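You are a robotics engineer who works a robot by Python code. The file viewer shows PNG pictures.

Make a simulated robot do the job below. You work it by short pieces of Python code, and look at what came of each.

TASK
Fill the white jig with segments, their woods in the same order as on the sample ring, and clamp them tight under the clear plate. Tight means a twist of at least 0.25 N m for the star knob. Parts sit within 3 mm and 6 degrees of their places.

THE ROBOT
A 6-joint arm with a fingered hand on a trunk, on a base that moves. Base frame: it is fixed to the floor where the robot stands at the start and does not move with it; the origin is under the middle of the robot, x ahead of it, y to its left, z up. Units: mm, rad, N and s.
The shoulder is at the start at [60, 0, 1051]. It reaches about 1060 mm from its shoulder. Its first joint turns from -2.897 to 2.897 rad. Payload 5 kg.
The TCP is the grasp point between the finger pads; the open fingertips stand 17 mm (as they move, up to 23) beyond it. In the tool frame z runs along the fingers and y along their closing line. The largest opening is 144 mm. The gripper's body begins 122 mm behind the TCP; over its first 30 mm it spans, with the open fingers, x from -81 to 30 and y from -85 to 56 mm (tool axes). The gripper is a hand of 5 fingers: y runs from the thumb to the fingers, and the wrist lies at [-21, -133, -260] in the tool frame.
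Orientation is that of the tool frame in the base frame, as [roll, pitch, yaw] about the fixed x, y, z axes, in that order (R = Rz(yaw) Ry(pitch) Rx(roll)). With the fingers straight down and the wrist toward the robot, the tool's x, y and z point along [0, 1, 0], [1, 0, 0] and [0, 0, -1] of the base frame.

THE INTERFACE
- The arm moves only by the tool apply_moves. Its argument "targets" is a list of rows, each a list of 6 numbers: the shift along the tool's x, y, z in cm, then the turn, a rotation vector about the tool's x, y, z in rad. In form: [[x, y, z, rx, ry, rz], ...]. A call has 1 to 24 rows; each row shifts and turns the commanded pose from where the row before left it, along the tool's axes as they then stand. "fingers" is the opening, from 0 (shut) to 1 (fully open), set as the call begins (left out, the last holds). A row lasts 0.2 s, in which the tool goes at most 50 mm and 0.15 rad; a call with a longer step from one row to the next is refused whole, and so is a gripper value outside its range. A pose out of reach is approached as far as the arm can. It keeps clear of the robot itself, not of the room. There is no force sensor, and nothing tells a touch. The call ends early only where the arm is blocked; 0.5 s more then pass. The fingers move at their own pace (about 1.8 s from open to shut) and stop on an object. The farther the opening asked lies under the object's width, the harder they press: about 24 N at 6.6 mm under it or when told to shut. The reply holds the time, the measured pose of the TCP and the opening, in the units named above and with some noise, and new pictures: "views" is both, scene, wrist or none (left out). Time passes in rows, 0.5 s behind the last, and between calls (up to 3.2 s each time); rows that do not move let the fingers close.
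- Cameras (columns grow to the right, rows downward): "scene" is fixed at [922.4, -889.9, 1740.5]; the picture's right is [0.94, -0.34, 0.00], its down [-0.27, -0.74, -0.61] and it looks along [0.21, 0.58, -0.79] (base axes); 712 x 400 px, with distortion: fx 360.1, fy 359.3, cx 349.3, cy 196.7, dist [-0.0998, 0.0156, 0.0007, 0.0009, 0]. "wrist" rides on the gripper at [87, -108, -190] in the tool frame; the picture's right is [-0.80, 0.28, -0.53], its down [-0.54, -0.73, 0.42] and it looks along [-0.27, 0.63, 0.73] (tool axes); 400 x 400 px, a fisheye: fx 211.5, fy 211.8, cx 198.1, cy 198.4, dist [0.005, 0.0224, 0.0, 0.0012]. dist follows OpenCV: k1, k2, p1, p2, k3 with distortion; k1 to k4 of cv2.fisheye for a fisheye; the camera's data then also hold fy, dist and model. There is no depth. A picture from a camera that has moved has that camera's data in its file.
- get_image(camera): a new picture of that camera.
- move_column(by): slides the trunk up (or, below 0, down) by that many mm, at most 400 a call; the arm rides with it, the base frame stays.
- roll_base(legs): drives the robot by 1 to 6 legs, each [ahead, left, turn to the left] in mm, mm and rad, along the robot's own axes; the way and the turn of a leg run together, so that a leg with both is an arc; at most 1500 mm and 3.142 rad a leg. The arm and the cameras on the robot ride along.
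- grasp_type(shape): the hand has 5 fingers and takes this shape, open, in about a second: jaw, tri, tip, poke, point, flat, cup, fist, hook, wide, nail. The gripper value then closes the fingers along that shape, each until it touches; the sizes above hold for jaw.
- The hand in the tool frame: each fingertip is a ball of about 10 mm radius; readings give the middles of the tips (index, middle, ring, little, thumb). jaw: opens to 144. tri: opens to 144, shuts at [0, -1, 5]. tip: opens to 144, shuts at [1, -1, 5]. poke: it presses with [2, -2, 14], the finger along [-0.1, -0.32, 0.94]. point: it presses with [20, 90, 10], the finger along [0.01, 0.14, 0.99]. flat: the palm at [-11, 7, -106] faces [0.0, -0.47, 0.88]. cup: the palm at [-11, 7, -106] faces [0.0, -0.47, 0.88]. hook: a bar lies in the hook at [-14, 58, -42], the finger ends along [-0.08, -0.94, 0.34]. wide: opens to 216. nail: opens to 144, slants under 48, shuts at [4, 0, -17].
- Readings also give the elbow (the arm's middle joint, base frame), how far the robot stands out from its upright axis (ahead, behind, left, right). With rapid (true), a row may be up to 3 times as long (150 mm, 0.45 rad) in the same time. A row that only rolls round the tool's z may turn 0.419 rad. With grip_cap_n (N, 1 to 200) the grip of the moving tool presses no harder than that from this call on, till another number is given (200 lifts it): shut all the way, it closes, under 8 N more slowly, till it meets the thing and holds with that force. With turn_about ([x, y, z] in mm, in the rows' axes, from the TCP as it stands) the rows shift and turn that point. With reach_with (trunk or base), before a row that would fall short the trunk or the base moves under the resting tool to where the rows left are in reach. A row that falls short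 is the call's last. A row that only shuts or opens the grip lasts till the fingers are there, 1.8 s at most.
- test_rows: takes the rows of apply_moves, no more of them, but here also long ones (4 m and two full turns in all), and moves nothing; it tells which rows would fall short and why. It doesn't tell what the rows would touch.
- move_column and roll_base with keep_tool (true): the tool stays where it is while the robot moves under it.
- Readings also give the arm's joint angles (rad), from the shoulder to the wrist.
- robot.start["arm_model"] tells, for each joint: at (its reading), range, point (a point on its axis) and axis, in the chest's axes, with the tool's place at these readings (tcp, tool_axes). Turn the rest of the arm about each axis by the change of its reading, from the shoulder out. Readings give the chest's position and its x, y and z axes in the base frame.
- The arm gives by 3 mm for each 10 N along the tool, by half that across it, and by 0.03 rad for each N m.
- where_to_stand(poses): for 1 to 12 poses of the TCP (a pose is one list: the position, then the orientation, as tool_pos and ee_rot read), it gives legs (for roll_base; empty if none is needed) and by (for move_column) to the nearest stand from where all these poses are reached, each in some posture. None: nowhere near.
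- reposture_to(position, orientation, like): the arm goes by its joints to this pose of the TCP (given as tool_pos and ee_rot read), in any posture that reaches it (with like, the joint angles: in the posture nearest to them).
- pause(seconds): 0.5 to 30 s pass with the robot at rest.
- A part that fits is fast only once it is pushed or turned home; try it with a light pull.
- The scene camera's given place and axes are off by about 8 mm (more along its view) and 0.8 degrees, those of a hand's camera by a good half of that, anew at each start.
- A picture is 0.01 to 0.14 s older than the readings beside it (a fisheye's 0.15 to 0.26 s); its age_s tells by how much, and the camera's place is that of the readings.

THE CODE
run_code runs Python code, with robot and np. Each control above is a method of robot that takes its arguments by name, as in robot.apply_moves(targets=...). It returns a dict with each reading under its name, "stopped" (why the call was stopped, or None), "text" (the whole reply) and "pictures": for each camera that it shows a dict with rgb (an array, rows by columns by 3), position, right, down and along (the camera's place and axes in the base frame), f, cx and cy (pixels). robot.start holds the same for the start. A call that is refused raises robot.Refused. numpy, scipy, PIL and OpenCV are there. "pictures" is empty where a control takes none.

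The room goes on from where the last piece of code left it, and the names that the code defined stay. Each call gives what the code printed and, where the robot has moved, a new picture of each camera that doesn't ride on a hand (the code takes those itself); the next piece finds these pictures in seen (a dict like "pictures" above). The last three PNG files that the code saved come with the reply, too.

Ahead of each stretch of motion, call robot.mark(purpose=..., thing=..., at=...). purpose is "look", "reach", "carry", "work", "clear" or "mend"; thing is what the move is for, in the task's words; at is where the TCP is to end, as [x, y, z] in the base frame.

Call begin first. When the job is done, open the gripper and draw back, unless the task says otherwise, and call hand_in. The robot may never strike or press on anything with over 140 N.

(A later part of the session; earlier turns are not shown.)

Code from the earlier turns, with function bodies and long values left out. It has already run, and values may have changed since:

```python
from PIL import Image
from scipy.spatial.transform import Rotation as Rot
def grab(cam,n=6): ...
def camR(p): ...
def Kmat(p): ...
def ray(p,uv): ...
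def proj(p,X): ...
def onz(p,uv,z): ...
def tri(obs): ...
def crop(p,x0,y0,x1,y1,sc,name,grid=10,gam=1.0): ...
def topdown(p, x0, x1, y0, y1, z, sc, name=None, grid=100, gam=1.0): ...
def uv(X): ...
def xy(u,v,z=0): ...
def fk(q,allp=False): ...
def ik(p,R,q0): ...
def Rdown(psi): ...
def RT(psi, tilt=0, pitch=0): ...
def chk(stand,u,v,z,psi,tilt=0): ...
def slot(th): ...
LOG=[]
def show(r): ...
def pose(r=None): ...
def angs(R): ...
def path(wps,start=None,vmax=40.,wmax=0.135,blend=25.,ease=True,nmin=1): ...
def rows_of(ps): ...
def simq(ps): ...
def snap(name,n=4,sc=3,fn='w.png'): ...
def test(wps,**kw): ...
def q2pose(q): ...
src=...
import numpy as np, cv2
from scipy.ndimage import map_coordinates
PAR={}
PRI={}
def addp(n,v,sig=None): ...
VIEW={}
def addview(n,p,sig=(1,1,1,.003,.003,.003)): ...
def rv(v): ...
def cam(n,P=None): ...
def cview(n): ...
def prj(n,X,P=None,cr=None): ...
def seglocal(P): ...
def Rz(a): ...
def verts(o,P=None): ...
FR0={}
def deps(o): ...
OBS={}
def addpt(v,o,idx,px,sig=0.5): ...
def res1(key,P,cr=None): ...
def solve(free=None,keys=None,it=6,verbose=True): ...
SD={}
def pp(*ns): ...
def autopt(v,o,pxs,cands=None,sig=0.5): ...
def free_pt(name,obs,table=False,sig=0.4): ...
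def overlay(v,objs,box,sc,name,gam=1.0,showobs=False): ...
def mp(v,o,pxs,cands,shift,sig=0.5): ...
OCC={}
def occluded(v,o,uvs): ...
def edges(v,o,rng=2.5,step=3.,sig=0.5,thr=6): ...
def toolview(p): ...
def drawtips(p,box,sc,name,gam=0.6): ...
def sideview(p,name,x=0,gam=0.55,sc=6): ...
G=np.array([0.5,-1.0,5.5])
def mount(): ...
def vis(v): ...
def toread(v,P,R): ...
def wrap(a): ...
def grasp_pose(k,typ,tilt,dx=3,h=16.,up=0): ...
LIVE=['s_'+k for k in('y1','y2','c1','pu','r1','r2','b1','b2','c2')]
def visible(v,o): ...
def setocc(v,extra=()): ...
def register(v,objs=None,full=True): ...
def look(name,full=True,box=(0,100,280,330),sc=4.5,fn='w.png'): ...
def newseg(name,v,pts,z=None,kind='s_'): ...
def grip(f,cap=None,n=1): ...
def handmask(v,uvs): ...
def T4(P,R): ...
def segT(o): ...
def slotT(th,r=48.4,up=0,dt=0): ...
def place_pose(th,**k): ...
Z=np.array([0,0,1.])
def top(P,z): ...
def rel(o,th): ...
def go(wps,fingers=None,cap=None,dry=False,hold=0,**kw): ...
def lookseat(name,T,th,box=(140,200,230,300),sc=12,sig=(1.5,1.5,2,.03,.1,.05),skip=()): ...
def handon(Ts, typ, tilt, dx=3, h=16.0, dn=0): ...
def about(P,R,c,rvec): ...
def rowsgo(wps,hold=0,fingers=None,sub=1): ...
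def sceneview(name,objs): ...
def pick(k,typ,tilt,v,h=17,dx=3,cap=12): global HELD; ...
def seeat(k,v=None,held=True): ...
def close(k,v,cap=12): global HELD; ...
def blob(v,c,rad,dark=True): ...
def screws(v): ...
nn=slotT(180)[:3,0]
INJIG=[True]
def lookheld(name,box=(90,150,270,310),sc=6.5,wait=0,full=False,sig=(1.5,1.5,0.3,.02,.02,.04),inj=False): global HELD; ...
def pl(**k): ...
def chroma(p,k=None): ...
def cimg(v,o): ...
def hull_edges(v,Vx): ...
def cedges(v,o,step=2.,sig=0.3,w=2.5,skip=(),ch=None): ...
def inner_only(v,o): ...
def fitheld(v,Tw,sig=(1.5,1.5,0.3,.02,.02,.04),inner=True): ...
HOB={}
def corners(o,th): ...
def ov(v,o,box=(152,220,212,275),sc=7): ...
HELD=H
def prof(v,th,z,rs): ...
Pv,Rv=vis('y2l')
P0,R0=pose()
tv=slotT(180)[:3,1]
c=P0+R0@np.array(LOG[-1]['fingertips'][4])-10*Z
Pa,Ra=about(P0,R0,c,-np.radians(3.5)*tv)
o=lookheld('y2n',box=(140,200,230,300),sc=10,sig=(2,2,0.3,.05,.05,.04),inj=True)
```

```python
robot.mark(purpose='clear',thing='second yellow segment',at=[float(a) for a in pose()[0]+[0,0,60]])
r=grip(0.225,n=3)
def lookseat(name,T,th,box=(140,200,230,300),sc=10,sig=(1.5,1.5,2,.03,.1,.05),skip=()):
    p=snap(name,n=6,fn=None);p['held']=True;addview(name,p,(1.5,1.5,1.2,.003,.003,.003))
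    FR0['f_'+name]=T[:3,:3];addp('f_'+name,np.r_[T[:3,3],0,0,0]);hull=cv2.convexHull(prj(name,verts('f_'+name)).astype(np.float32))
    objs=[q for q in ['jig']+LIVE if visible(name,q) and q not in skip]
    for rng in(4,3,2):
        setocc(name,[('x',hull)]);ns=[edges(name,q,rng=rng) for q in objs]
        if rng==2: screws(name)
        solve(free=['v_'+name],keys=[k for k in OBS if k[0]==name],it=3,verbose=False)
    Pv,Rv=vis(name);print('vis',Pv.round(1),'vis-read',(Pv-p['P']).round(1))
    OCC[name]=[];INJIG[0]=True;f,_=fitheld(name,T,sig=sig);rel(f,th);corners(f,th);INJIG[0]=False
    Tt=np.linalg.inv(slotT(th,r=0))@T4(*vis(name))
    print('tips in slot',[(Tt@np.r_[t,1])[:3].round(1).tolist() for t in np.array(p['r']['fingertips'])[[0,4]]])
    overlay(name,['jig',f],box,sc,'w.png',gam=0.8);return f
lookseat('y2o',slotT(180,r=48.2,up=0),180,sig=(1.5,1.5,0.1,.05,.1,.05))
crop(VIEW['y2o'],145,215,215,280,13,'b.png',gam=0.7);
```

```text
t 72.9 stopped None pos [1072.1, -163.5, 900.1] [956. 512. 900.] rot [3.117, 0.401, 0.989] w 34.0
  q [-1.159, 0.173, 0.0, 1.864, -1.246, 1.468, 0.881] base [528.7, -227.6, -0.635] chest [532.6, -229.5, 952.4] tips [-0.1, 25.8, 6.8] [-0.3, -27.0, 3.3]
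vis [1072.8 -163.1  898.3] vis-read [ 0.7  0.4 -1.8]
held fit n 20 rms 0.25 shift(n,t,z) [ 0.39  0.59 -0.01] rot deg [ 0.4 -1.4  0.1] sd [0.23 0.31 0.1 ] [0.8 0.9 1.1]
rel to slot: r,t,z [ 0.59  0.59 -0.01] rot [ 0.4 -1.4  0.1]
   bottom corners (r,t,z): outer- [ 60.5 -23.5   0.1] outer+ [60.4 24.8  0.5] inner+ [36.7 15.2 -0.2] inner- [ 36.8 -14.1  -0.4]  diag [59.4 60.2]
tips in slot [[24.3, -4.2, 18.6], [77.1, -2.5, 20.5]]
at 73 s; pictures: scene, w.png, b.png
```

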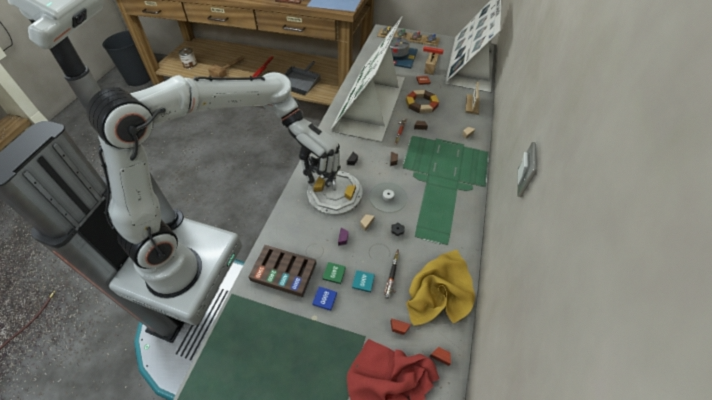

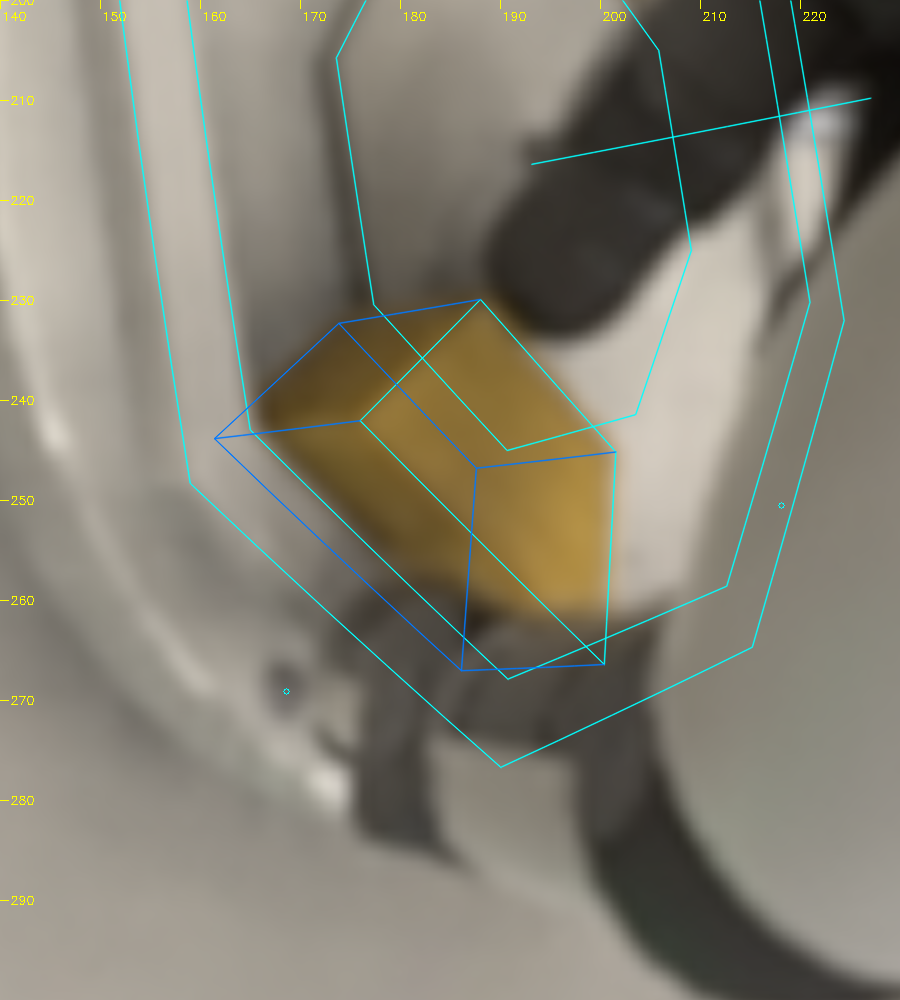

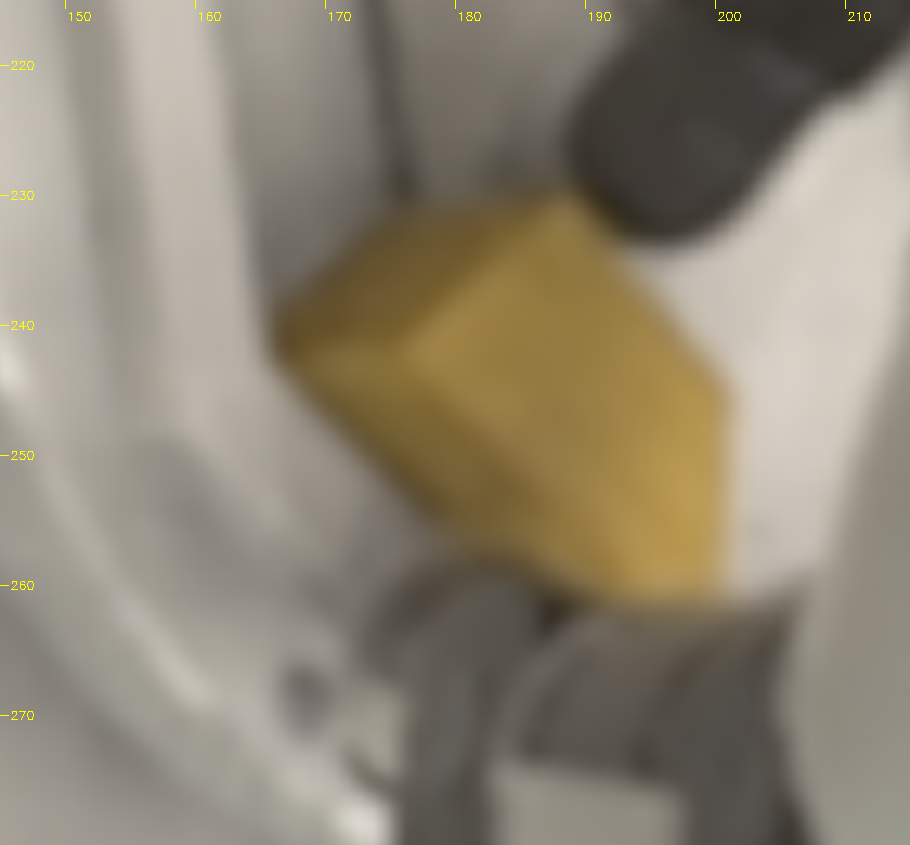

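```python
import inspect
src3=src[src.index('def verts'):src.index('FR0={}')].replace("np.full(4,z+hf+0.5)","np.full(4,z+Rd)")
exec(src3);PAR['jd'][8]=PAR['jd'][6]+0.5;PRI['jd'][0][8]=14;PRI['jd'][0][6]=14
T=slotT(180,r=48.8,dt=0.3);addp('j_y2',[T[0,3],T[1,3],PAR['jig'][2]+np.pi]);LIVE.append('j_y2')
k=('y1a','jig','p');b=OBS[k];m=~((b['i']>=24)&(b['i']<32));OBS[k]={a:(x[m] if a!='sig' else x) for a,x in b.items()}
OCC['y2o']=[];cedges('y2o','j_y2');edges('y2o','j_y2',2);inner_only('y2o','j_y2')
OCC['y1u']=[];cedges('y1u','j_y1');edges('y1u','j_y1',2);inner_only('y1u','j_y1')
solve(it=3);pp('zt','sd','jd');rel('j_y1',0);rel('j_y2',180)
for k,typ,tl in(('r1','I',25),('r2','T',22)):
    P,R=grasp_pose(k,typ,tl,up=26);print(k,uv(P),angs(R),'cam',uv(P+R@[82,-106,-189]),'wrist',uv(P+R@[-21,-133,-260]))
    P0,R0=pose();go([(top(P0,965),R0),(top(P,950),R),(P,R),(P-26*Z,R)],dry=True)
```

```text
n 8411 rms 0.387 mad 0.248
zt [860.79] +- [0.915]
sd [48.34, 29.25, 23.69, 21.01] +- [0.14, 0.141, 0.068, 0.065]
jd [34.92, 61.23, 71.07, 78.15, 17.89, 20.9, 14.07, 67.51, 13.8] +- [0.076, 0.125, 0.145, 0.163, 0.091, 0.083, 0.121, 0.862, 0.095]
rel to slot: r,t,z [0.81 0.04 0.  ] rot [0. 0. 0.]
rel to slot: r,t,z [ 0.67 -0.05  0.  ] rot [ 0.   0.  -0.9]
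r1 [1290.  161.  908.] (np.float64(87.77), np.float64(25.0), np.float64(-0.0)) cam [1131.   61. 1045.] wrist [1194.   31. 1153.]
rows 17 ikerr 0.0 max dq [0.14 0.12 0.16 0.41 0.19 0.54] qend [ 0.19  0.45  1.53  0.52  1.21 -2.61] reach ok
r2 [1399.  126.  908.] (np.float64(81.15), np.float64(22.0), np.float64(0.0)) cam [1238.   43. 1053.] wrist [1302.    6. 1157.]
rows 19 ikerr 0.0 max dq [0.13 0.16 0.25 0.3  0.19 0.42] qend [ 0.2   0.8   0.97  0.36  1.35 -2.36] reach ok
at 73 s; pictures: scene
```

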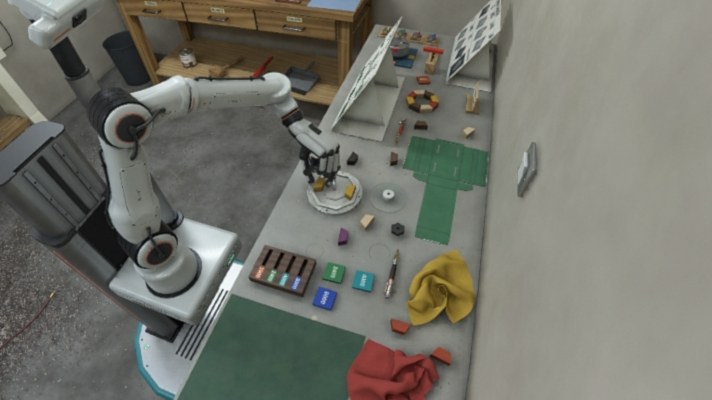

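```python
def liftoff(h=50,side=0):
    P0,R0=pose();x=R0[:,0].copy();x[2]=0;x/=np.linalg.norm(x)
    rowsgo([(P0+d*h*Z+d*side*x,R0) for d in(0.08,0.25,0.55,1.0)])
def register(v,objs=None,full=True):
    objs=objs or [o for o in ['jig']+LIVE if visible(v,o)]
    for rng in(4,3,2):
        setocc(v)
        ns=[edges(v,o,rng=rng) for o in objs]
        solve(free=['v_'+v],keys=[(v,o,'e') for o in objs],it=3,verbose=False)
    if 'jig' in objs: screws(v)
    for o in objs:
        if o!='jig' and o[2]!='b': cedges(v,o);inner_only(v,o)
    solve(free=['v_'+v],keys=[k for k in OBS if k[0]==v],it=3,verbose=False)
    print(dict(zip(objs,ns)))
    if full: solve(it=2)
    Pv,Rv=vis(v);print('vis-read',(Pv-VIEW[v]['P']).round(1),np.degrees(Rot.from_matrix(Rv@VIEW[v]['R'].T).as_rotvec()).round(2),'sd',SD['v_'+v][:3].round(2))
    return objs
liftoff(48,4)
P,R=grasp_pose('r1','I',25,up=30,h=17);Pt,Rt=toread('y2o',P,R);P0,R0=pose()
robot.mark(purpose='reach',thing='red segment',at=[float(a) for a in grasp_pose('r1','I',25)[0]])
go([(top(P0,965)+xy(15,-25),R0),(top(Pt,955)+xy(-15,15),Rt),(Pt,Rt)],fingers=0.31,blend=25,hold=2,vmax=45,wmax=0.145)
look('r1a',box=(0,0,400,400),sc=3);pp('zt','mw','s_r1','s_r2')
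```

```text
t 74.2 stopped None pos [1072.0, -162.2, 949.7] [955. 513. 950.] rot [3.116, 0.4, 0.987] w 34.0
  q [-1.162, 0.136, 0.0, 1.78, -1.26, 1.573, 0.752] base [528.7, -227.6, -0.635] chest [532.5, -229.5, 952.4] tips [-0.1, 25.8, 6.8] [-0.3, -27.0, 3.3]
  err [-2.3 -2.   1.6] [ 0.02 -0.08 -0.09]
rows 14 ikerr 0.0 max dq [0.16 0.14 0.17 0.43 0.21 0.59] qend [ 0.19  0.42  1.49  0.47  1.27 -2.57] reach ok
t 78.4 stopped None pos [1130.0, -644.8, 911.0] [1291.  162.  911.] rot [-3.138, 0.434, 2.463] w 46.1
  q [0.188, 0.426, 0.0, 1.489, 0.468, 1.262, -2.562] base [528.7, -227.6, -0.635] chest [532.4, -229.3, 952.3] tips [1.3, 32.5, 5.7] [0.4, -34.2, 4.5]
  err [ 2.4  0.7 -3.8] [0.07 0.14 0.18] angs [87.9, 24.87, 0.18]
{'jig': 9, 's_c1': 14, 's_pu': 17, 's_r1': 31, 's_r2': 18, 'j_y1': 5}
n 8524 rms 0.388 mad 0.25
vis-read [ 0.7  0.6 -1.1] [ 0.11  0.1  -0.13] sd [0.79 0.81 0.54]
zt [860.5] +- [0.876]
mw [6.189, 0.2964, 5.9125, 0.0024, 0.0005, 0.0045] +- [0.659, 0.563, 0.851, 0.001, 0.001, 0.001]
s_r1 [1130.71, -650.1, 0.93] +- [0.772, 0.794, 0.01]
s_r2 [1197.02, -744.19, -2.35] +- [1.113, 1.023, 0.018]
at 78 s; pictures: scene, w.png
```

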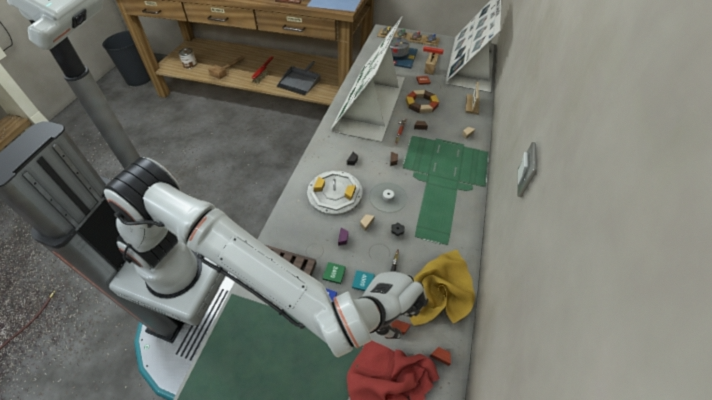

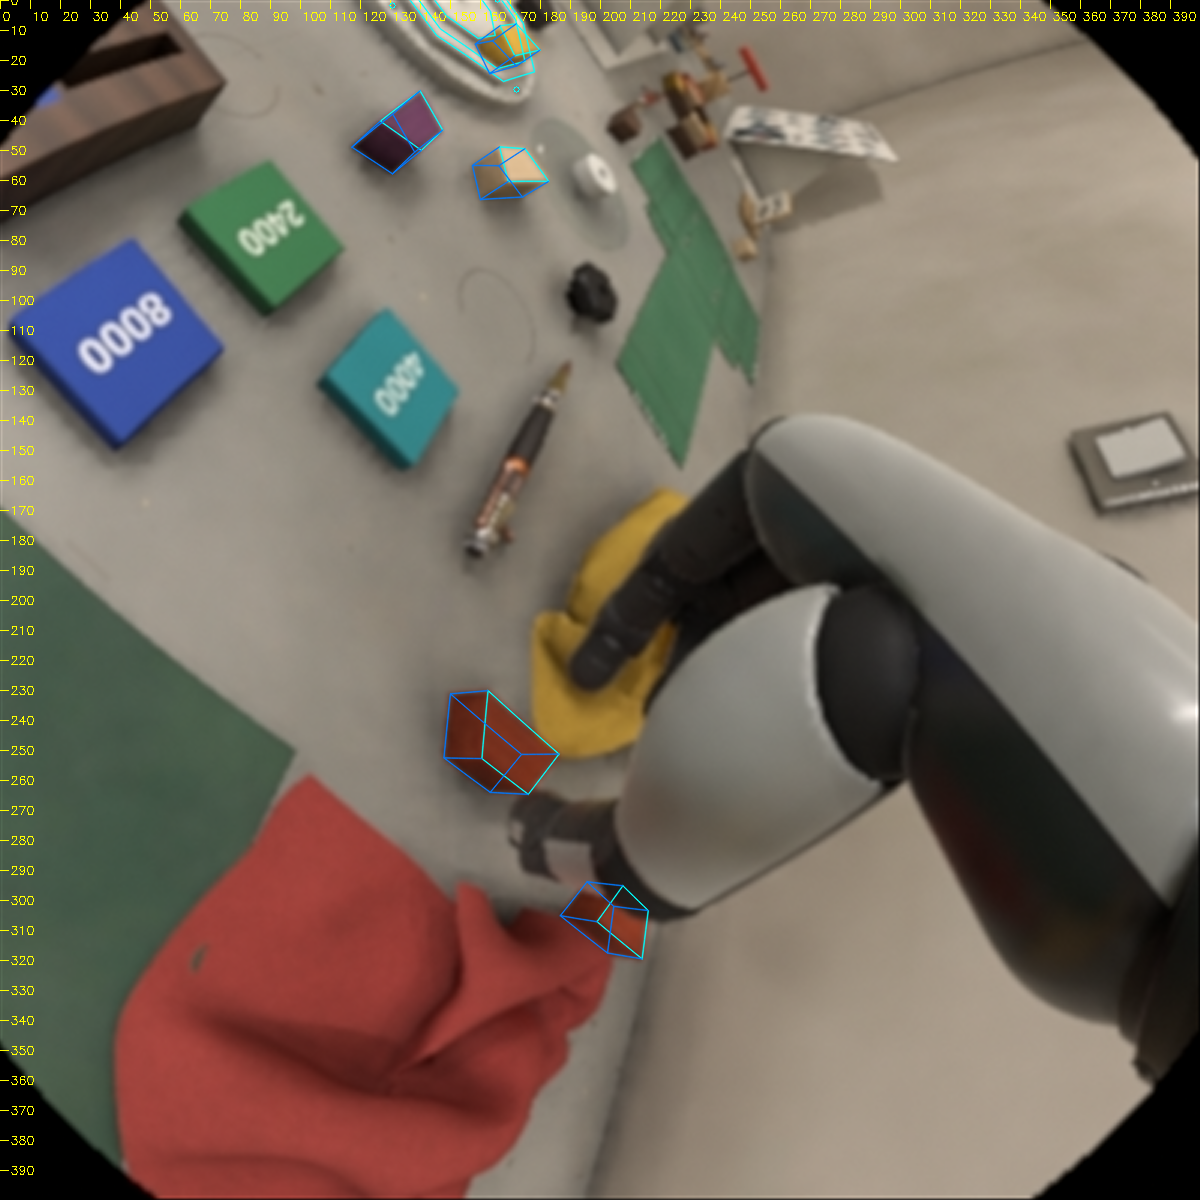

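```python
def textc(v,o):
    X=verts(o)[0];c=prj(v,X)[0];pos,R=cam(v);a=np.radians(np.arange(0,360,20));ring=prj(v,X+np.c_[19*np.cos(a),19*np.sin(a),0*a])
    if ring.min()<3 or ring.max()>396 or handmask(v,ring).any() or np.linalg.norm(X-pos)>450: return None
    g=np.arange(-19,19.1,0.5);A,B=np.meshgrid(g,g);m=np.hypot(A,B)<19;Pw=X+np.c_[A[m],B[m],0*A[m]];q=prj(v,Pw)
    I=map_coordinates(VIEW[v]['rgb'][...,0],[q[:,1],q[:,0]],order=1);w=np.clip(I-np.percentile(I,35)-8,0,None)
    return prj(v,(Pw*w[:,None]).sum(0)/w.sum())[0]
def marks(v,vs=('p_teal','p_green')):
    out=[]
    for o in vs:
        c=textc(v,o)
        if c is not None and np.linalg.norm(c-prj(v,verts(o))[0])<2.5: addpt(v,o,0,c,0.25);out.append(o)
    return out
for v in('a','y1a','y1b','y1c','r1a'): print(v,marks(v))
addpt('r1a','t_mat',0,(99,250.3),0.6);addpt('r1a','t_card1',0,(205,121.3),0.6);addpt('r1a','t_card2',0,(227,156),0.6);addpt('r1a','p_hub',0,(201,57.7),0.4)
solve(it=3);print(SD['v_r1a'][:3].round(2),(vis('r1a')[0]-VIEW['r1a']['P']).round(1));pp('s_r1')
for k in OBS:
    if k[0]=='r1a' and k[2]=='p': print(k,(res1(k,PAR)*OBS[k]['sig']).round(1))
def seeat(k,v=None,held=True):
    name=k+'_g%d'%len(VIEW);p=snap(name,n=6,fn=None);p['held']=held;addview(name,p,(1.2,1.2,1.0,.002,.002,.002))
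    if v: PAR['v_'+name][:]=PAR['v_'+v]
    hull=cv2.convexHull(prj(name,verts('s_'+k)).astype(np.float32))
    objs=[q for q in ['jig']+LIVE if visible(name,q) and (q!='s_'+k or not held)]
    for rng in(4,3,2):
        setocc(name,[('s_'+k,hull)]);ns=[edges(name,q,rng=rng) for q in objs]
        solve(free=['v_'+name],keys=[(name,q,'e') for q in objs],it=3,verbose=False)
    if 'jig' in objs: screws(name)
    ms=marks(name)
    for o in objs:
        if o!='jig' and o[2]!='b': cedges(name,o);inner_only(name,o)
    solve(free=['v_'+name],keys=[q for q in OBS if q[0]==name],it=3,verbose=False)
    Pv,Rv=vis(name);print(dict(zip(objs,ns)),ms,'vis-read',(Pv-p['P']).round(1),'sd',SD['v_'+name][:3].round(2))
    Tt=np.linalg.inv(segT('s_'+k))@T4(Pv,Rv);print('G in seg frame',(Tt@np.r_[G,1])[:3].round(1))
    return name
P,R=grasp_pose('r1','I',25,h=17.3)
go([toread('r1a',P,R)],vmax=12,hold=2)
v=seeat('r1','r1a',held=False);overlay(v,['s_r1','s_r2'],(120,180,260,330),7,'w.png',gam=0.7);
```

```text
a ['p_teal', 'p_green']
y1a ['p_teal', 'p_green']
y1b ['p_teal', 'p_green']
y1c ['p_green']
r1a ['p_teal', 'p_green']
n 8542 rms 0.387 mad 0.25
[0.78 0.8  0.52] [ 0.8  0.6 -1.2]
s_r1 [1130.69, -650.03, 0.93] +- [0.766, 0.791, 0.01]
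('r1a', 'jig', 'p') [-0.2 -1.2]
('r1a', 'p_teal', 'p') [-0.   0.4]
('r1a', 'p_green', 'p') [0.  0.1]
('r1a', 't_mat', 'p') [-0.1 -0.1]
('r1a', 't_card1', 'p') [0.1 0.3]
('r1a', 't_card2', 'p') [-0.   0.3]
('r1a', 'p_hub', 'p') [-0.2  0. ]
rows 4 ikerr 0.0 max dq [0.   0.01 0.01 0.01 0.   0.03] qend [ 0.2   0.46  1.5   0.49  1.27 -2.66] reach ok
t 79.7 stopped None pos [1125.2, -648.4, 885.3] [1289.  156.  885.] rot [-3.141, 0.44, 2.501] w 46.1
  q [0.202, 0.459, 0.0, 1.506, 0.49, 1.265, -2.651] base [528.7, -227.6, -0.635] chest [532.5, -229.4, 952.3] tips [1.3, 32.5, 5.7] [0.4, -34.2, 4.5]
  err [-1.4 -1.5  1.1] [-0.02 -0.05 -0.29] angs [90.15, 25.21, 0.03]
{'jig': 23, 's_c1': 14, 's_pu': 17, 's_r1': 34, 's_r2': 9, 'j_y1': 5} ['p_teal', 'p_green'] vis-read [ 1.2  2.7 -1.8] sd [0.27 0.25 0.3 ]
G in seg frame [-0.   4.2 17.8]
at 80 s; pictures: scene, w.png
```

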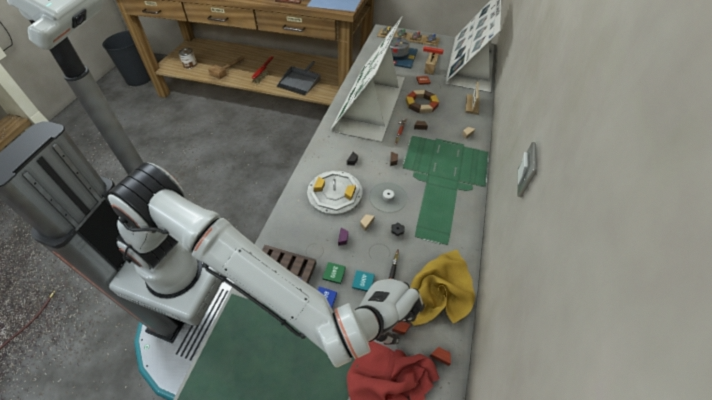

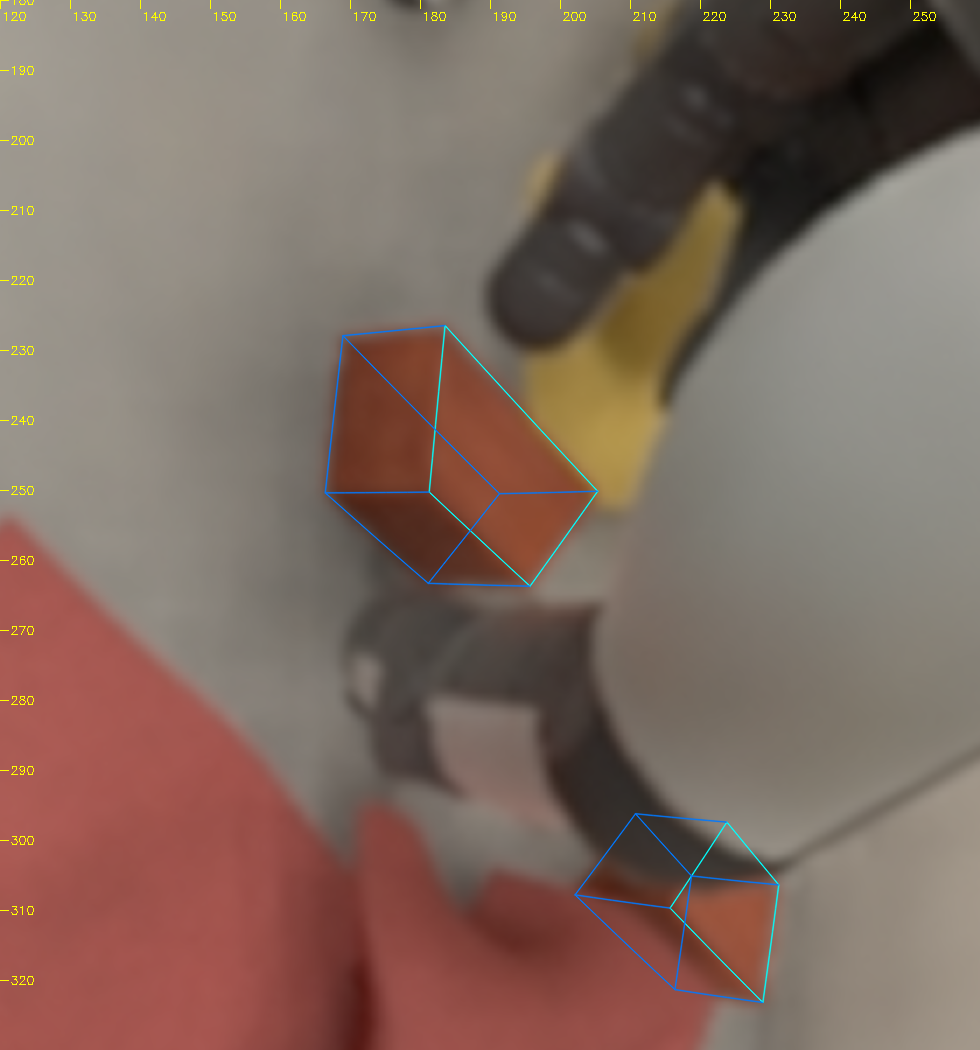

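```python
def close(k,v,cap=12,delta=0.7):
    global HELD
    r=grip(0,cap,n=2);name=seeat(k,v);LIVE.remove('s_'+k)
    OCC[name]=[];INJIG[0]=False;o,HELD=fitheld(name,segT('s_'+k),sig=(2.5,2.5,0.1,.008,.008,.05))
    print('tips in seg frame',[(np.linalg.inv(HELD)@np.r_[t,1])[:3].round(1).tolist() for t in np.array(r['fingertips'])[[0,4]]])
    T=segT(o);d=cam(name)[0]-(T[:3,3]+10*Z);T[:3,3]+=d/d[2]*delta;HELD=np.linalg.inv(T4(*vis(name)))@T
    Image.fromarray(ov(name,o,(140,210,230,290),10)).save('g.png')
    return name
vg=close('r1',v)
robot.mark(purpose='carry',thing='red segment',at=[float(a) for a in place_pose(135)[0]])
P0,R0=pose();P1,R1=toread(vg,*place_pose(135,up=11,r=49,dt=-2.5));P2,R2=toread(vg,*place_pose(135,up=28,r=51,dt=-5));print(angs(R1),uv(P1))
wps=[(top(P0,935),R0),(top(P0*0.7+P1*0.3,972),RT(105,25)),(top(P2,975),R1),(P2,R1),(P1,R1)]
ps=go(wps,vmax=42,blend=18,dry=True)
for p_,R_ in ps: print(uv(p_),'cam',uv(p_+R_@[82,-106,-189]))
```

```text
t 81.8 stopped None pos [1125.1, -648.4, 885.3] [1289.  156.  885.] rot [-3.141, 0.436, 2.504] w 19.3
  q [0.202, 0.459, 0.0, 1.506, 0.49, 1.265, -2.651] base [528.7, -227.6, -0.635] chest [532.5, -229.4, 952.3] tips [1.0, 16.4, 6.4] [0.5, -22.8, 4.0]
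{'jig': 23, 's_c1': 14, 's_pu': 17, 's_r2': 11} ['p_teal', 'p_green'] vis-read [ 1.2  2.2 -1.7] sd [0.34 0.42 0.34]
G in seg frame [-0.6  4.  17.9]
held fit n 18 rms 0.21 shift(n,t,z) [-1.89 -0.01 -0.  ] rot deg [-0.1 -0.1  0.5] sd [0.25 0.19 0.1 ] [0.4 0.4 0.8]
tips in seg frame [[18.8, 3.9, 16.8], [-20.4, 4.7, 19.3]]
(np.float64(135.5), np.float64(24.86), np.float64(0.1)) [968. 540. 910.]
rows 16 ikerr 0.0 max dq [0.08 0.06 0.07 0.05 0.06 0.04] qend [-0.57  0.07  1.96  0.53  1.23 -2.7 ] reach ok
[1289.  156.  885.] cam [1136.   50. 1022.]
[1289.  156.  906.] cam [1136.   50. 1043.]
[1278.  170.  939.] cam [1127.   59. 1076.]
[1251.  201.  949.] cam [1109.   80. 1086.]
[1225.  232.  959.] cam [1092.  101. 1096.]
[1199.  264.  969.] cam [1075.  124. 1106.]
[1172.  296.  972.] cam [1058.  148. 1109.]
[1146.  328.  973.] cam [1041.  173. 1109.]
[1119.  360.  973.] cam [1024.  199. 1110.]
[1092.  393.  973.] cam [1008.  226. 1110.]
[1066.  425.  974.] cam [ 992.  253. 1111.]
[1039.  457.  974.] cam [ 976.  281. 1111.]
[1012.  490.  974.] cam [ 961.  310. 1112.]
[985. 522. 975.] cam [ 945.  340. 1112.]
[968. 543. 953.] cam [ 935.  359. 1091.]
[968. 542. 924.] cam [ 935.  358. 1061.]
[968. 540. 910.] cam [ 935.  356. 1047.]
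at 82 s; pictures: scene, g.png
```

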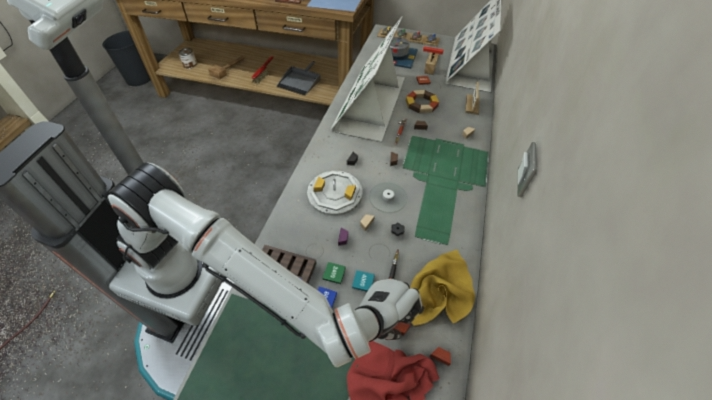

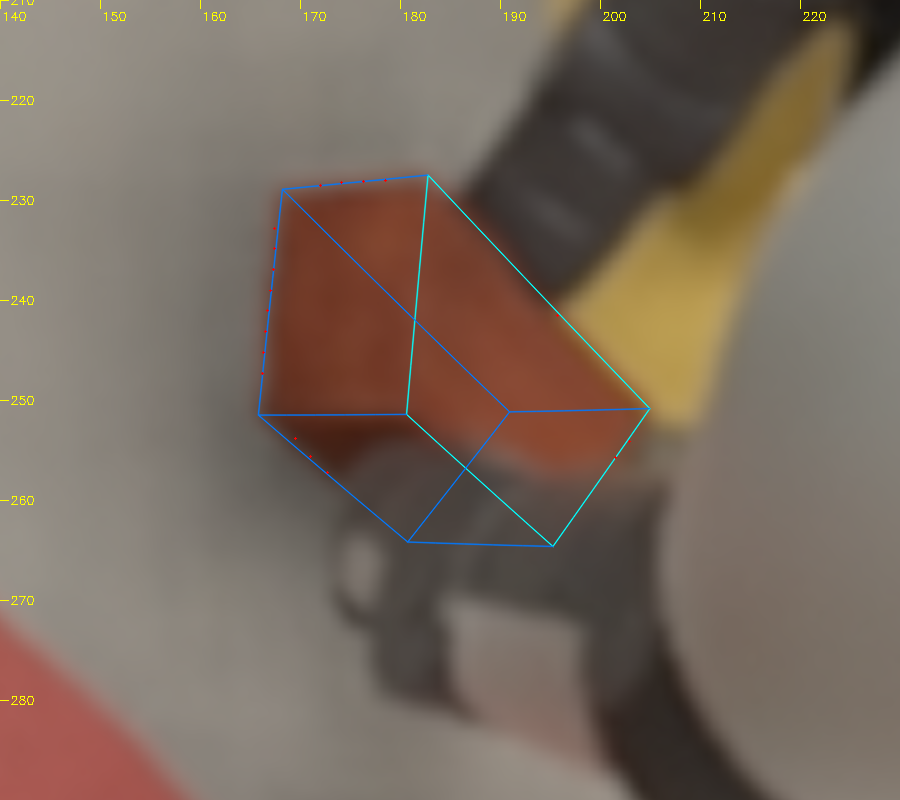

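```python
P2,R2=toread(vg,*place_pose(135,up=28,r=49,dt=-1.5))
go([(top(P0,935),R0),(top(P0*0.7+P2*0.3,972),RT(105,25)),(top(P2,972),R2),(P2,R2)],vmax=42,blend=18,hold=2)
o=lookheld('r1h',box=(100,170,260,370),sc=6,sig=(1.5,1.5,0.2,.03,.03,.04));rel(o,135);corners(o,135)
```

```text
rows 16 ikerr 0.0 max dq [0.08 0.06 0.06 0.04 0.06 0.03] qend [-0.57  0.05  1.94  0.5   1.26 -2.68] reach ok
t 86.2 stopped None pos [1095.9, -147.0, 926.2] [965. 540. 926.] rot [-3.141, 0.432, -2.993] w 18.9
  q [-0.571, 0.051, 0.0, 1.939, 0.499, 1.257, -2.67] base [528.7, -227.6, -0.635] chest [532.2, -229.3, 951.8] tips [1.0, 16.4, 6.4] [0.5, -22.8, 4.0]
  err [-1.1  1.7 -0.4] [ 0.06  0.12 -0.13] angs [135.37, 24.75, 0.03]
{'jig': 137, 's_b1': 13, 'j_y1': 22, 'j_y2': 16} [42, 43, 't_sp1']
vis [1097.2 -143.7  925.3] vis-read [ 1.3  3.3 -0.9] [-0.04  0.11 -0.17] sd [0.24 0.47 0.33]
held fit n 23 rms 0.25 shift(n,t,z) [-0.01 -0.1  -0.05] rot deg [ 1.1 -1.3  0.1] sd [0.32 0.29 0.19] [1.2 0.8 0.6]
tips in seg frame [[19.6, 3.5, 15.7], [-19.5, 4.5, 19.0]]
rel to slot: r,t,z [ 3.98 -1.04 28.29] rot [ 1.2 -1.4 -0.2]
   bottom corners (r,t,z): outer- [ 63.7 -25.2  28. ] outer+ [63.9 23.1 29.1] inner+ [40.2 13.6 28.3] inner- [ 40.1 -15.6  27.7]  diag [62.9 61.5]
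at 86 s; pictures: scene, w.png
```

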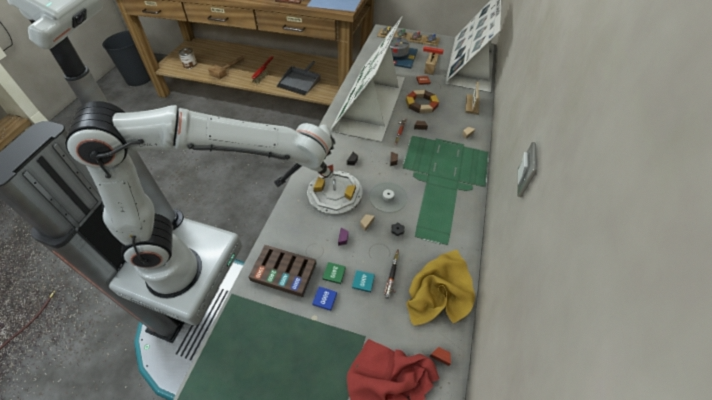

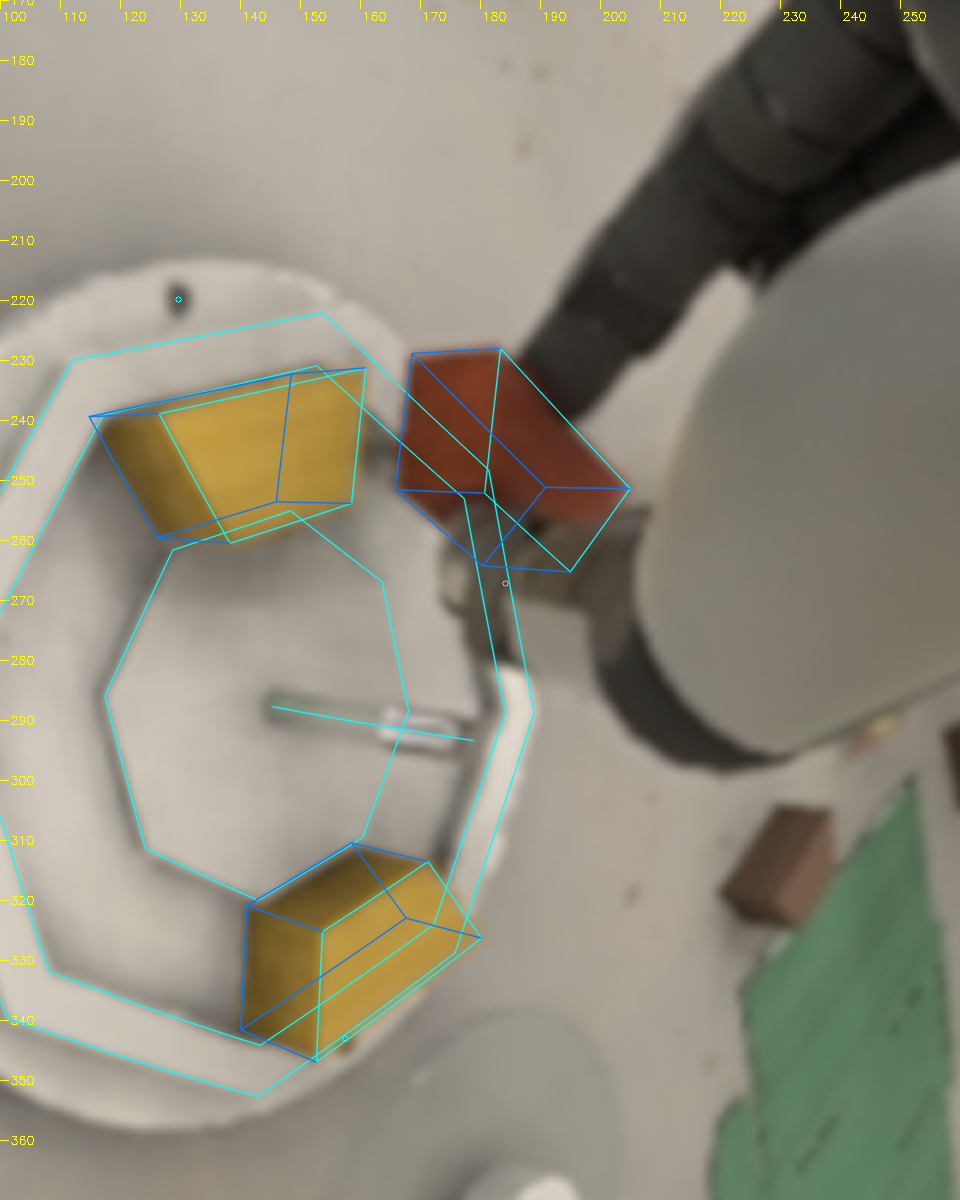

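```python
def lower(v,th,wp,hold=2,sub=2):
    return rowsgo([toread(v,*place_pose(th,r=r_,dt=t_,up=u_)) for r_,t_,u_ in wp],hold=hold,sub=sub)
lower('r1h',135,[(49.3,-1.2,24),(48.5,-0.8,15),(48.1,-0.2,8.8)])
o=lookheld('r1i',box=(130,200,230,300),sc=10,sig=(1.,1.,0.2,.02,.02,.03));rel(o,135);corners(o,135)
```

```text
t 87.9 stopped None pos [1095.9, -151.5, 904.9] [968. 536. 905.] rot [-3.114, 0.457, -2.974] w 18.8
  q [-0.571, 0.056, 0.0, 1.986, 0.536, 1.194, -2.721] base [528.7, -227.6, -0.635] chest [532.1, -229.3, 951.8] tips [1.0, 16.4, 6.4] [1.1, -22.4, 4.8]
  err [ 0.8 -1.  -1.6] [-0.02 -0.19  0.23]
{'jig': 129, 's_b1': 11, 'j_y1': 22, 'j_y2': 8} [42, 43, 't_sp1']
vis [1097.4 -148.4  904. ] vis-read [ 1.5  3.1 -0.9] [ 0.06  0.25 -0.08] sd [0.22 0.45 0.31]
held fit n 14 rms 0.69 shift(n,t,z) [-0.11  1.4  -0.05] rot deg [-0.7 -0.4 -1.4] sd [0.42 0.27 0.19] [1.1 0.9 0.7]
tips in seg frame [[19.8, 2.4, 15.6], [-19.0, 2.6, 18.2]]
rel to slot: r,t,z [-1.32  0.38  7.18] rot [-0.8 -0.4 -1.1]
   bottom corners (r,t,z): outer- [ 58.  -24.    7.6] outer+ [58.9 24.3  6.9] inner+ [35.1 15.2  6.9] inner- [ 34.6 -14.    7.3]  diag [58.  58.8]
at 88 s; pictures: scene, w.png
```

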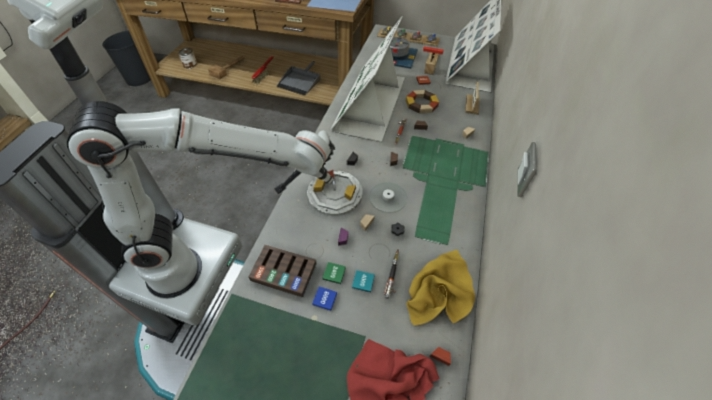

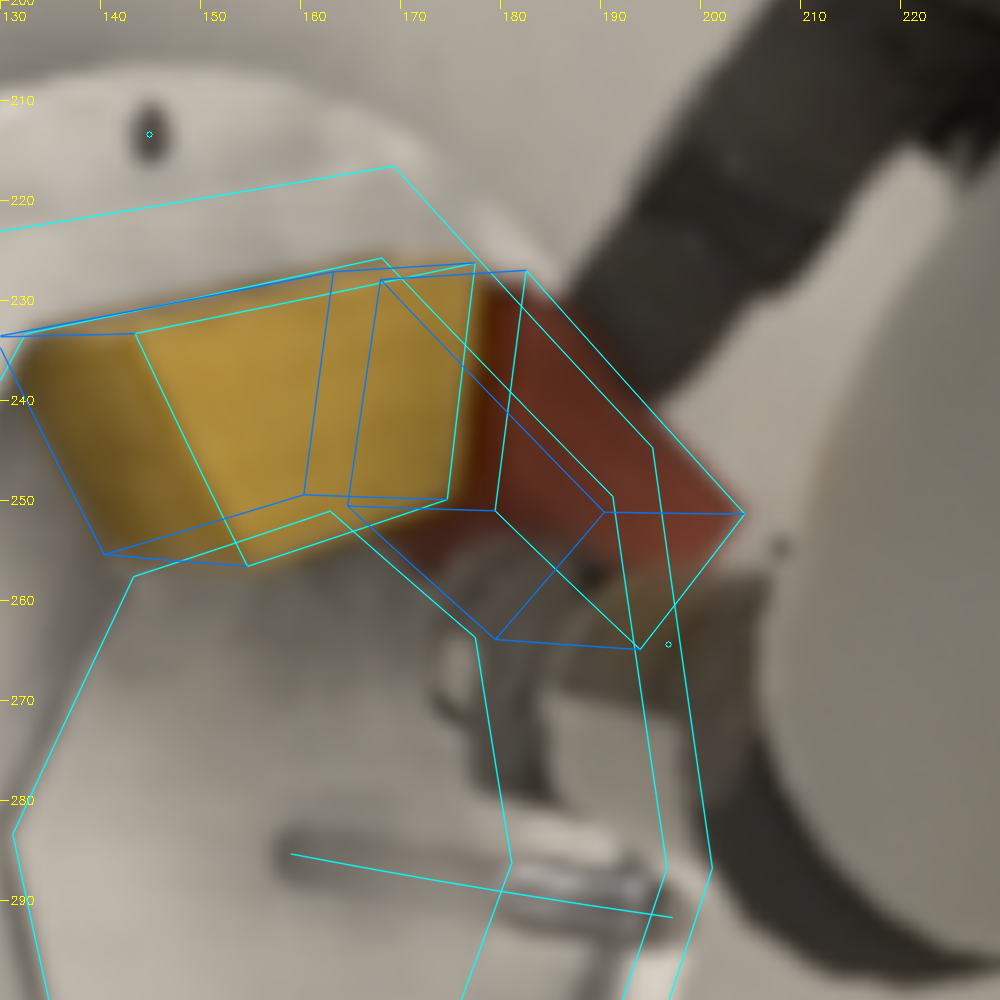

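```python
def nearocc(name,o):
    pos=cam(name)[0];c=verts(o).mean(0);out=[]
    for q in LIVE:
        if q[0]=='j' and np.linalg.norm((verts(q).mean(0)-pos)[:2])<np.linalg.norm((c-pos)[:2]):
            out.append((q,cv2.convexHull(prj(name,verts(q)).astype(np.float32))))
    return out
HELD=np.linalg.inv(T4(*vis('r1h')))@segT('f_r1h')
def lookheld(name,box=(90,150,270,310),sc=6.5,wait=0,full=False,sig=(1.5,1.5,0.3,.02,.02,.04),inj=False,new=True):
    global HELD
    if wait: show(robot.pause(seconds=wait))
    if new: p=snap(name,n=6,fn=None);p['held']=True;addview(name,p,(1.5,1.5,1.2,.002,.002,.002))
    p=VIEW[name]
    o='f_'+name;Tw=T4(*vis(name))@HELD;FR0[o]=Tw[:3,:3];addp(o,np.r_[Tw[:3,3],0,0,0])
    hull=cv2.convexHull(prj(name,verts(o)).astype(np.float32))
    objs=[q for q in ['jig']+LIVE if visible(name,q)]
    for rng in(4,3,2):
        setocc(name,[(o,hull)]);ns=[edges(name,q,rng=rng) for q in objs]
        if rng==2:
            sc_=screws(name)
            for q in objs:
                if q!='jig' and q[2]!='b': cedges(name,q);inner_only(name,q)
        solve(free=['v_'+name],keys=[k for k in OBS if k[0]==name],it=3,verbose=False)
    if full: solve(it=2)
    print(dict(zip(objs,ns)),sc_);Pv,Rv=vis(name);print('vis',Pv.round(1),'vis-read',(Pv-p['P']).round(1),np.degrees(Rot.from_matrix(Rv@p['R'].T).as_rotvec()).round(2),'sd',SD['v_'+name][:3].round(2))
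    Tw=T4(Pv,Rv)@HELD;FR0[o]=Tw[:3,:3];addp(o,np.r_[Tw[:3,3],0,0,0])
    OCC[name]=nearocc(name,o);INJIG[0]=inj;o,H2=fitheld(name,Tw,sig);HELD=H2;INJIG[0]=False
    print('tips in seg frame',[(np.linalg.inv(HELD)@np.r_[t,1])[:3].round(1).tolist() for t in np.array(p['r']['fingertips'])[[0,4]]])
    im=overlay(name,[q for q in objs if q[0]=='j']+[o],box,sc,None,gam=0.8)
    for b in HOB.get(o,[]):
        for q in (b['uv']-box[:2])*sc: cv2.circle(im,tuple(np.int32(q)),2,(255,0,255),-1)
    Image.fromarray(im).save('w.png')
    return o
o=lookheld('r1i',box=(130,200,230,300),sc=10,sig=(.5,.5,0.1,.01,.01,.015),new=False);rel(o,135);corners(o,135)
```

```text
{'jig': 129, 's_b1': 11, 'j_y1': 22, 'j_y2': 8} [42, 43, 't_sp1']
vis [1097.4 -148.4  904. ] vis-read [ 1.5  3.1 -0.9] [ 0.04  0.25 -0.11] sd [0.2  0.43 0.29]
held fit n 8 rms 0.15 shift(n,t,z) [-0.32  0.33 -0.03] rot deg [ 0.1 -0.1  0.1] sd [0.4  0.22 0.1 ] [0.6 0.5 0.7]
tips in seg frame [[20.0, 3.2, 15.7], [-18.8, 4.4, 18.1]]
rel to slot: r,t,z [-1.54 -0.7   7.17] rot [ 0.  -0.1  0.4]
   bottom corners (r,t,z): outer- [ 58.4 -24.8   7.2] outer+ [58.1 23.5  7.2] inner+ [34.6 13.8  7.1] inner- [ 34.8 -15.4   7.1]  diag [58.8 57.7]
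at 88 s; pictures: w.png
```

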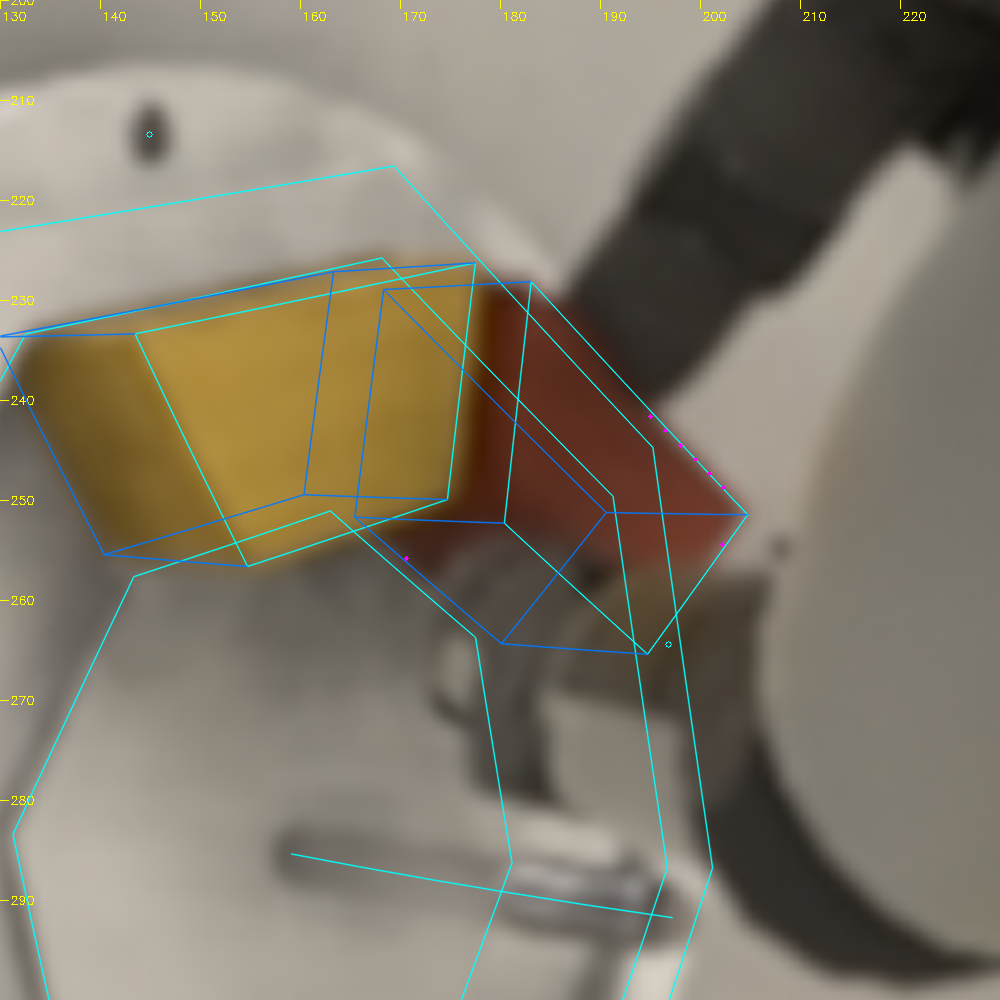

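```python
lower('r1i',135,[(47.3,-0.3,6.0),(48.5,0,5.5),(48.5,0,0.8)])
o=lookheld('r1j',box=(130,200,230,300),sc=10,sig=(.8,.8,0.1,.02,.02,.02),inj=True);rel(o,135);corners(o,135)
```

```text
t 89.6 stopped None pos [1095.0, -150.0, 901.2] [966. 537. 901.] rot [-3.111, 0.461, -2.98] w 18.7
  q [-0.578, 0.051, 0.0, 2.005, 0.555, 1.164, -2.717] base [528.7, -227.6, -0.635] chest [532.0, -229.4, 951.9] tips [1.0, 16.4, 6.4] [1.1, -22.4, 4.8]
  err [ 0.1 -0.5  2.7] [ 0.   -0.23 -0.04]
{'jig': 129, 's_b1': 12, 'j_y1': 23, 'j_y2': 8} [42, 43, 't_sp1']
vis [1096.4 -147.   899.5] vis-read [ 1.4  3.  -1.7] [ 0.04  0.07 -0.12] sd [0.17 0.34 0.27]
held fit n 7 rms 0.11 shift(n,t,z) [-0.43  0.74 -0.02] rot deg [0.3 0.1 0.1] sd [0.52 0.33 0.1 ] [1.1 1.  1. ]
tips in seg frame [[20.4, 2.5, 15.7], [-18.4, 3.8, 18.0]]
rel to slot: r,t,z [-0.51  0.67  2.77] rot [-0.1  0.2  0. ]
   bottom corners (r,t,z): outer- [ 59.3 -23.5   2.8] outer+ [59.3 24.8  2.7] inner+ [35.7 15.3  2.8] inner- [ 35.7 -13.9   2.8]  diag [58.5 59.5]
at 90 s; pictures: scene, w.png
```

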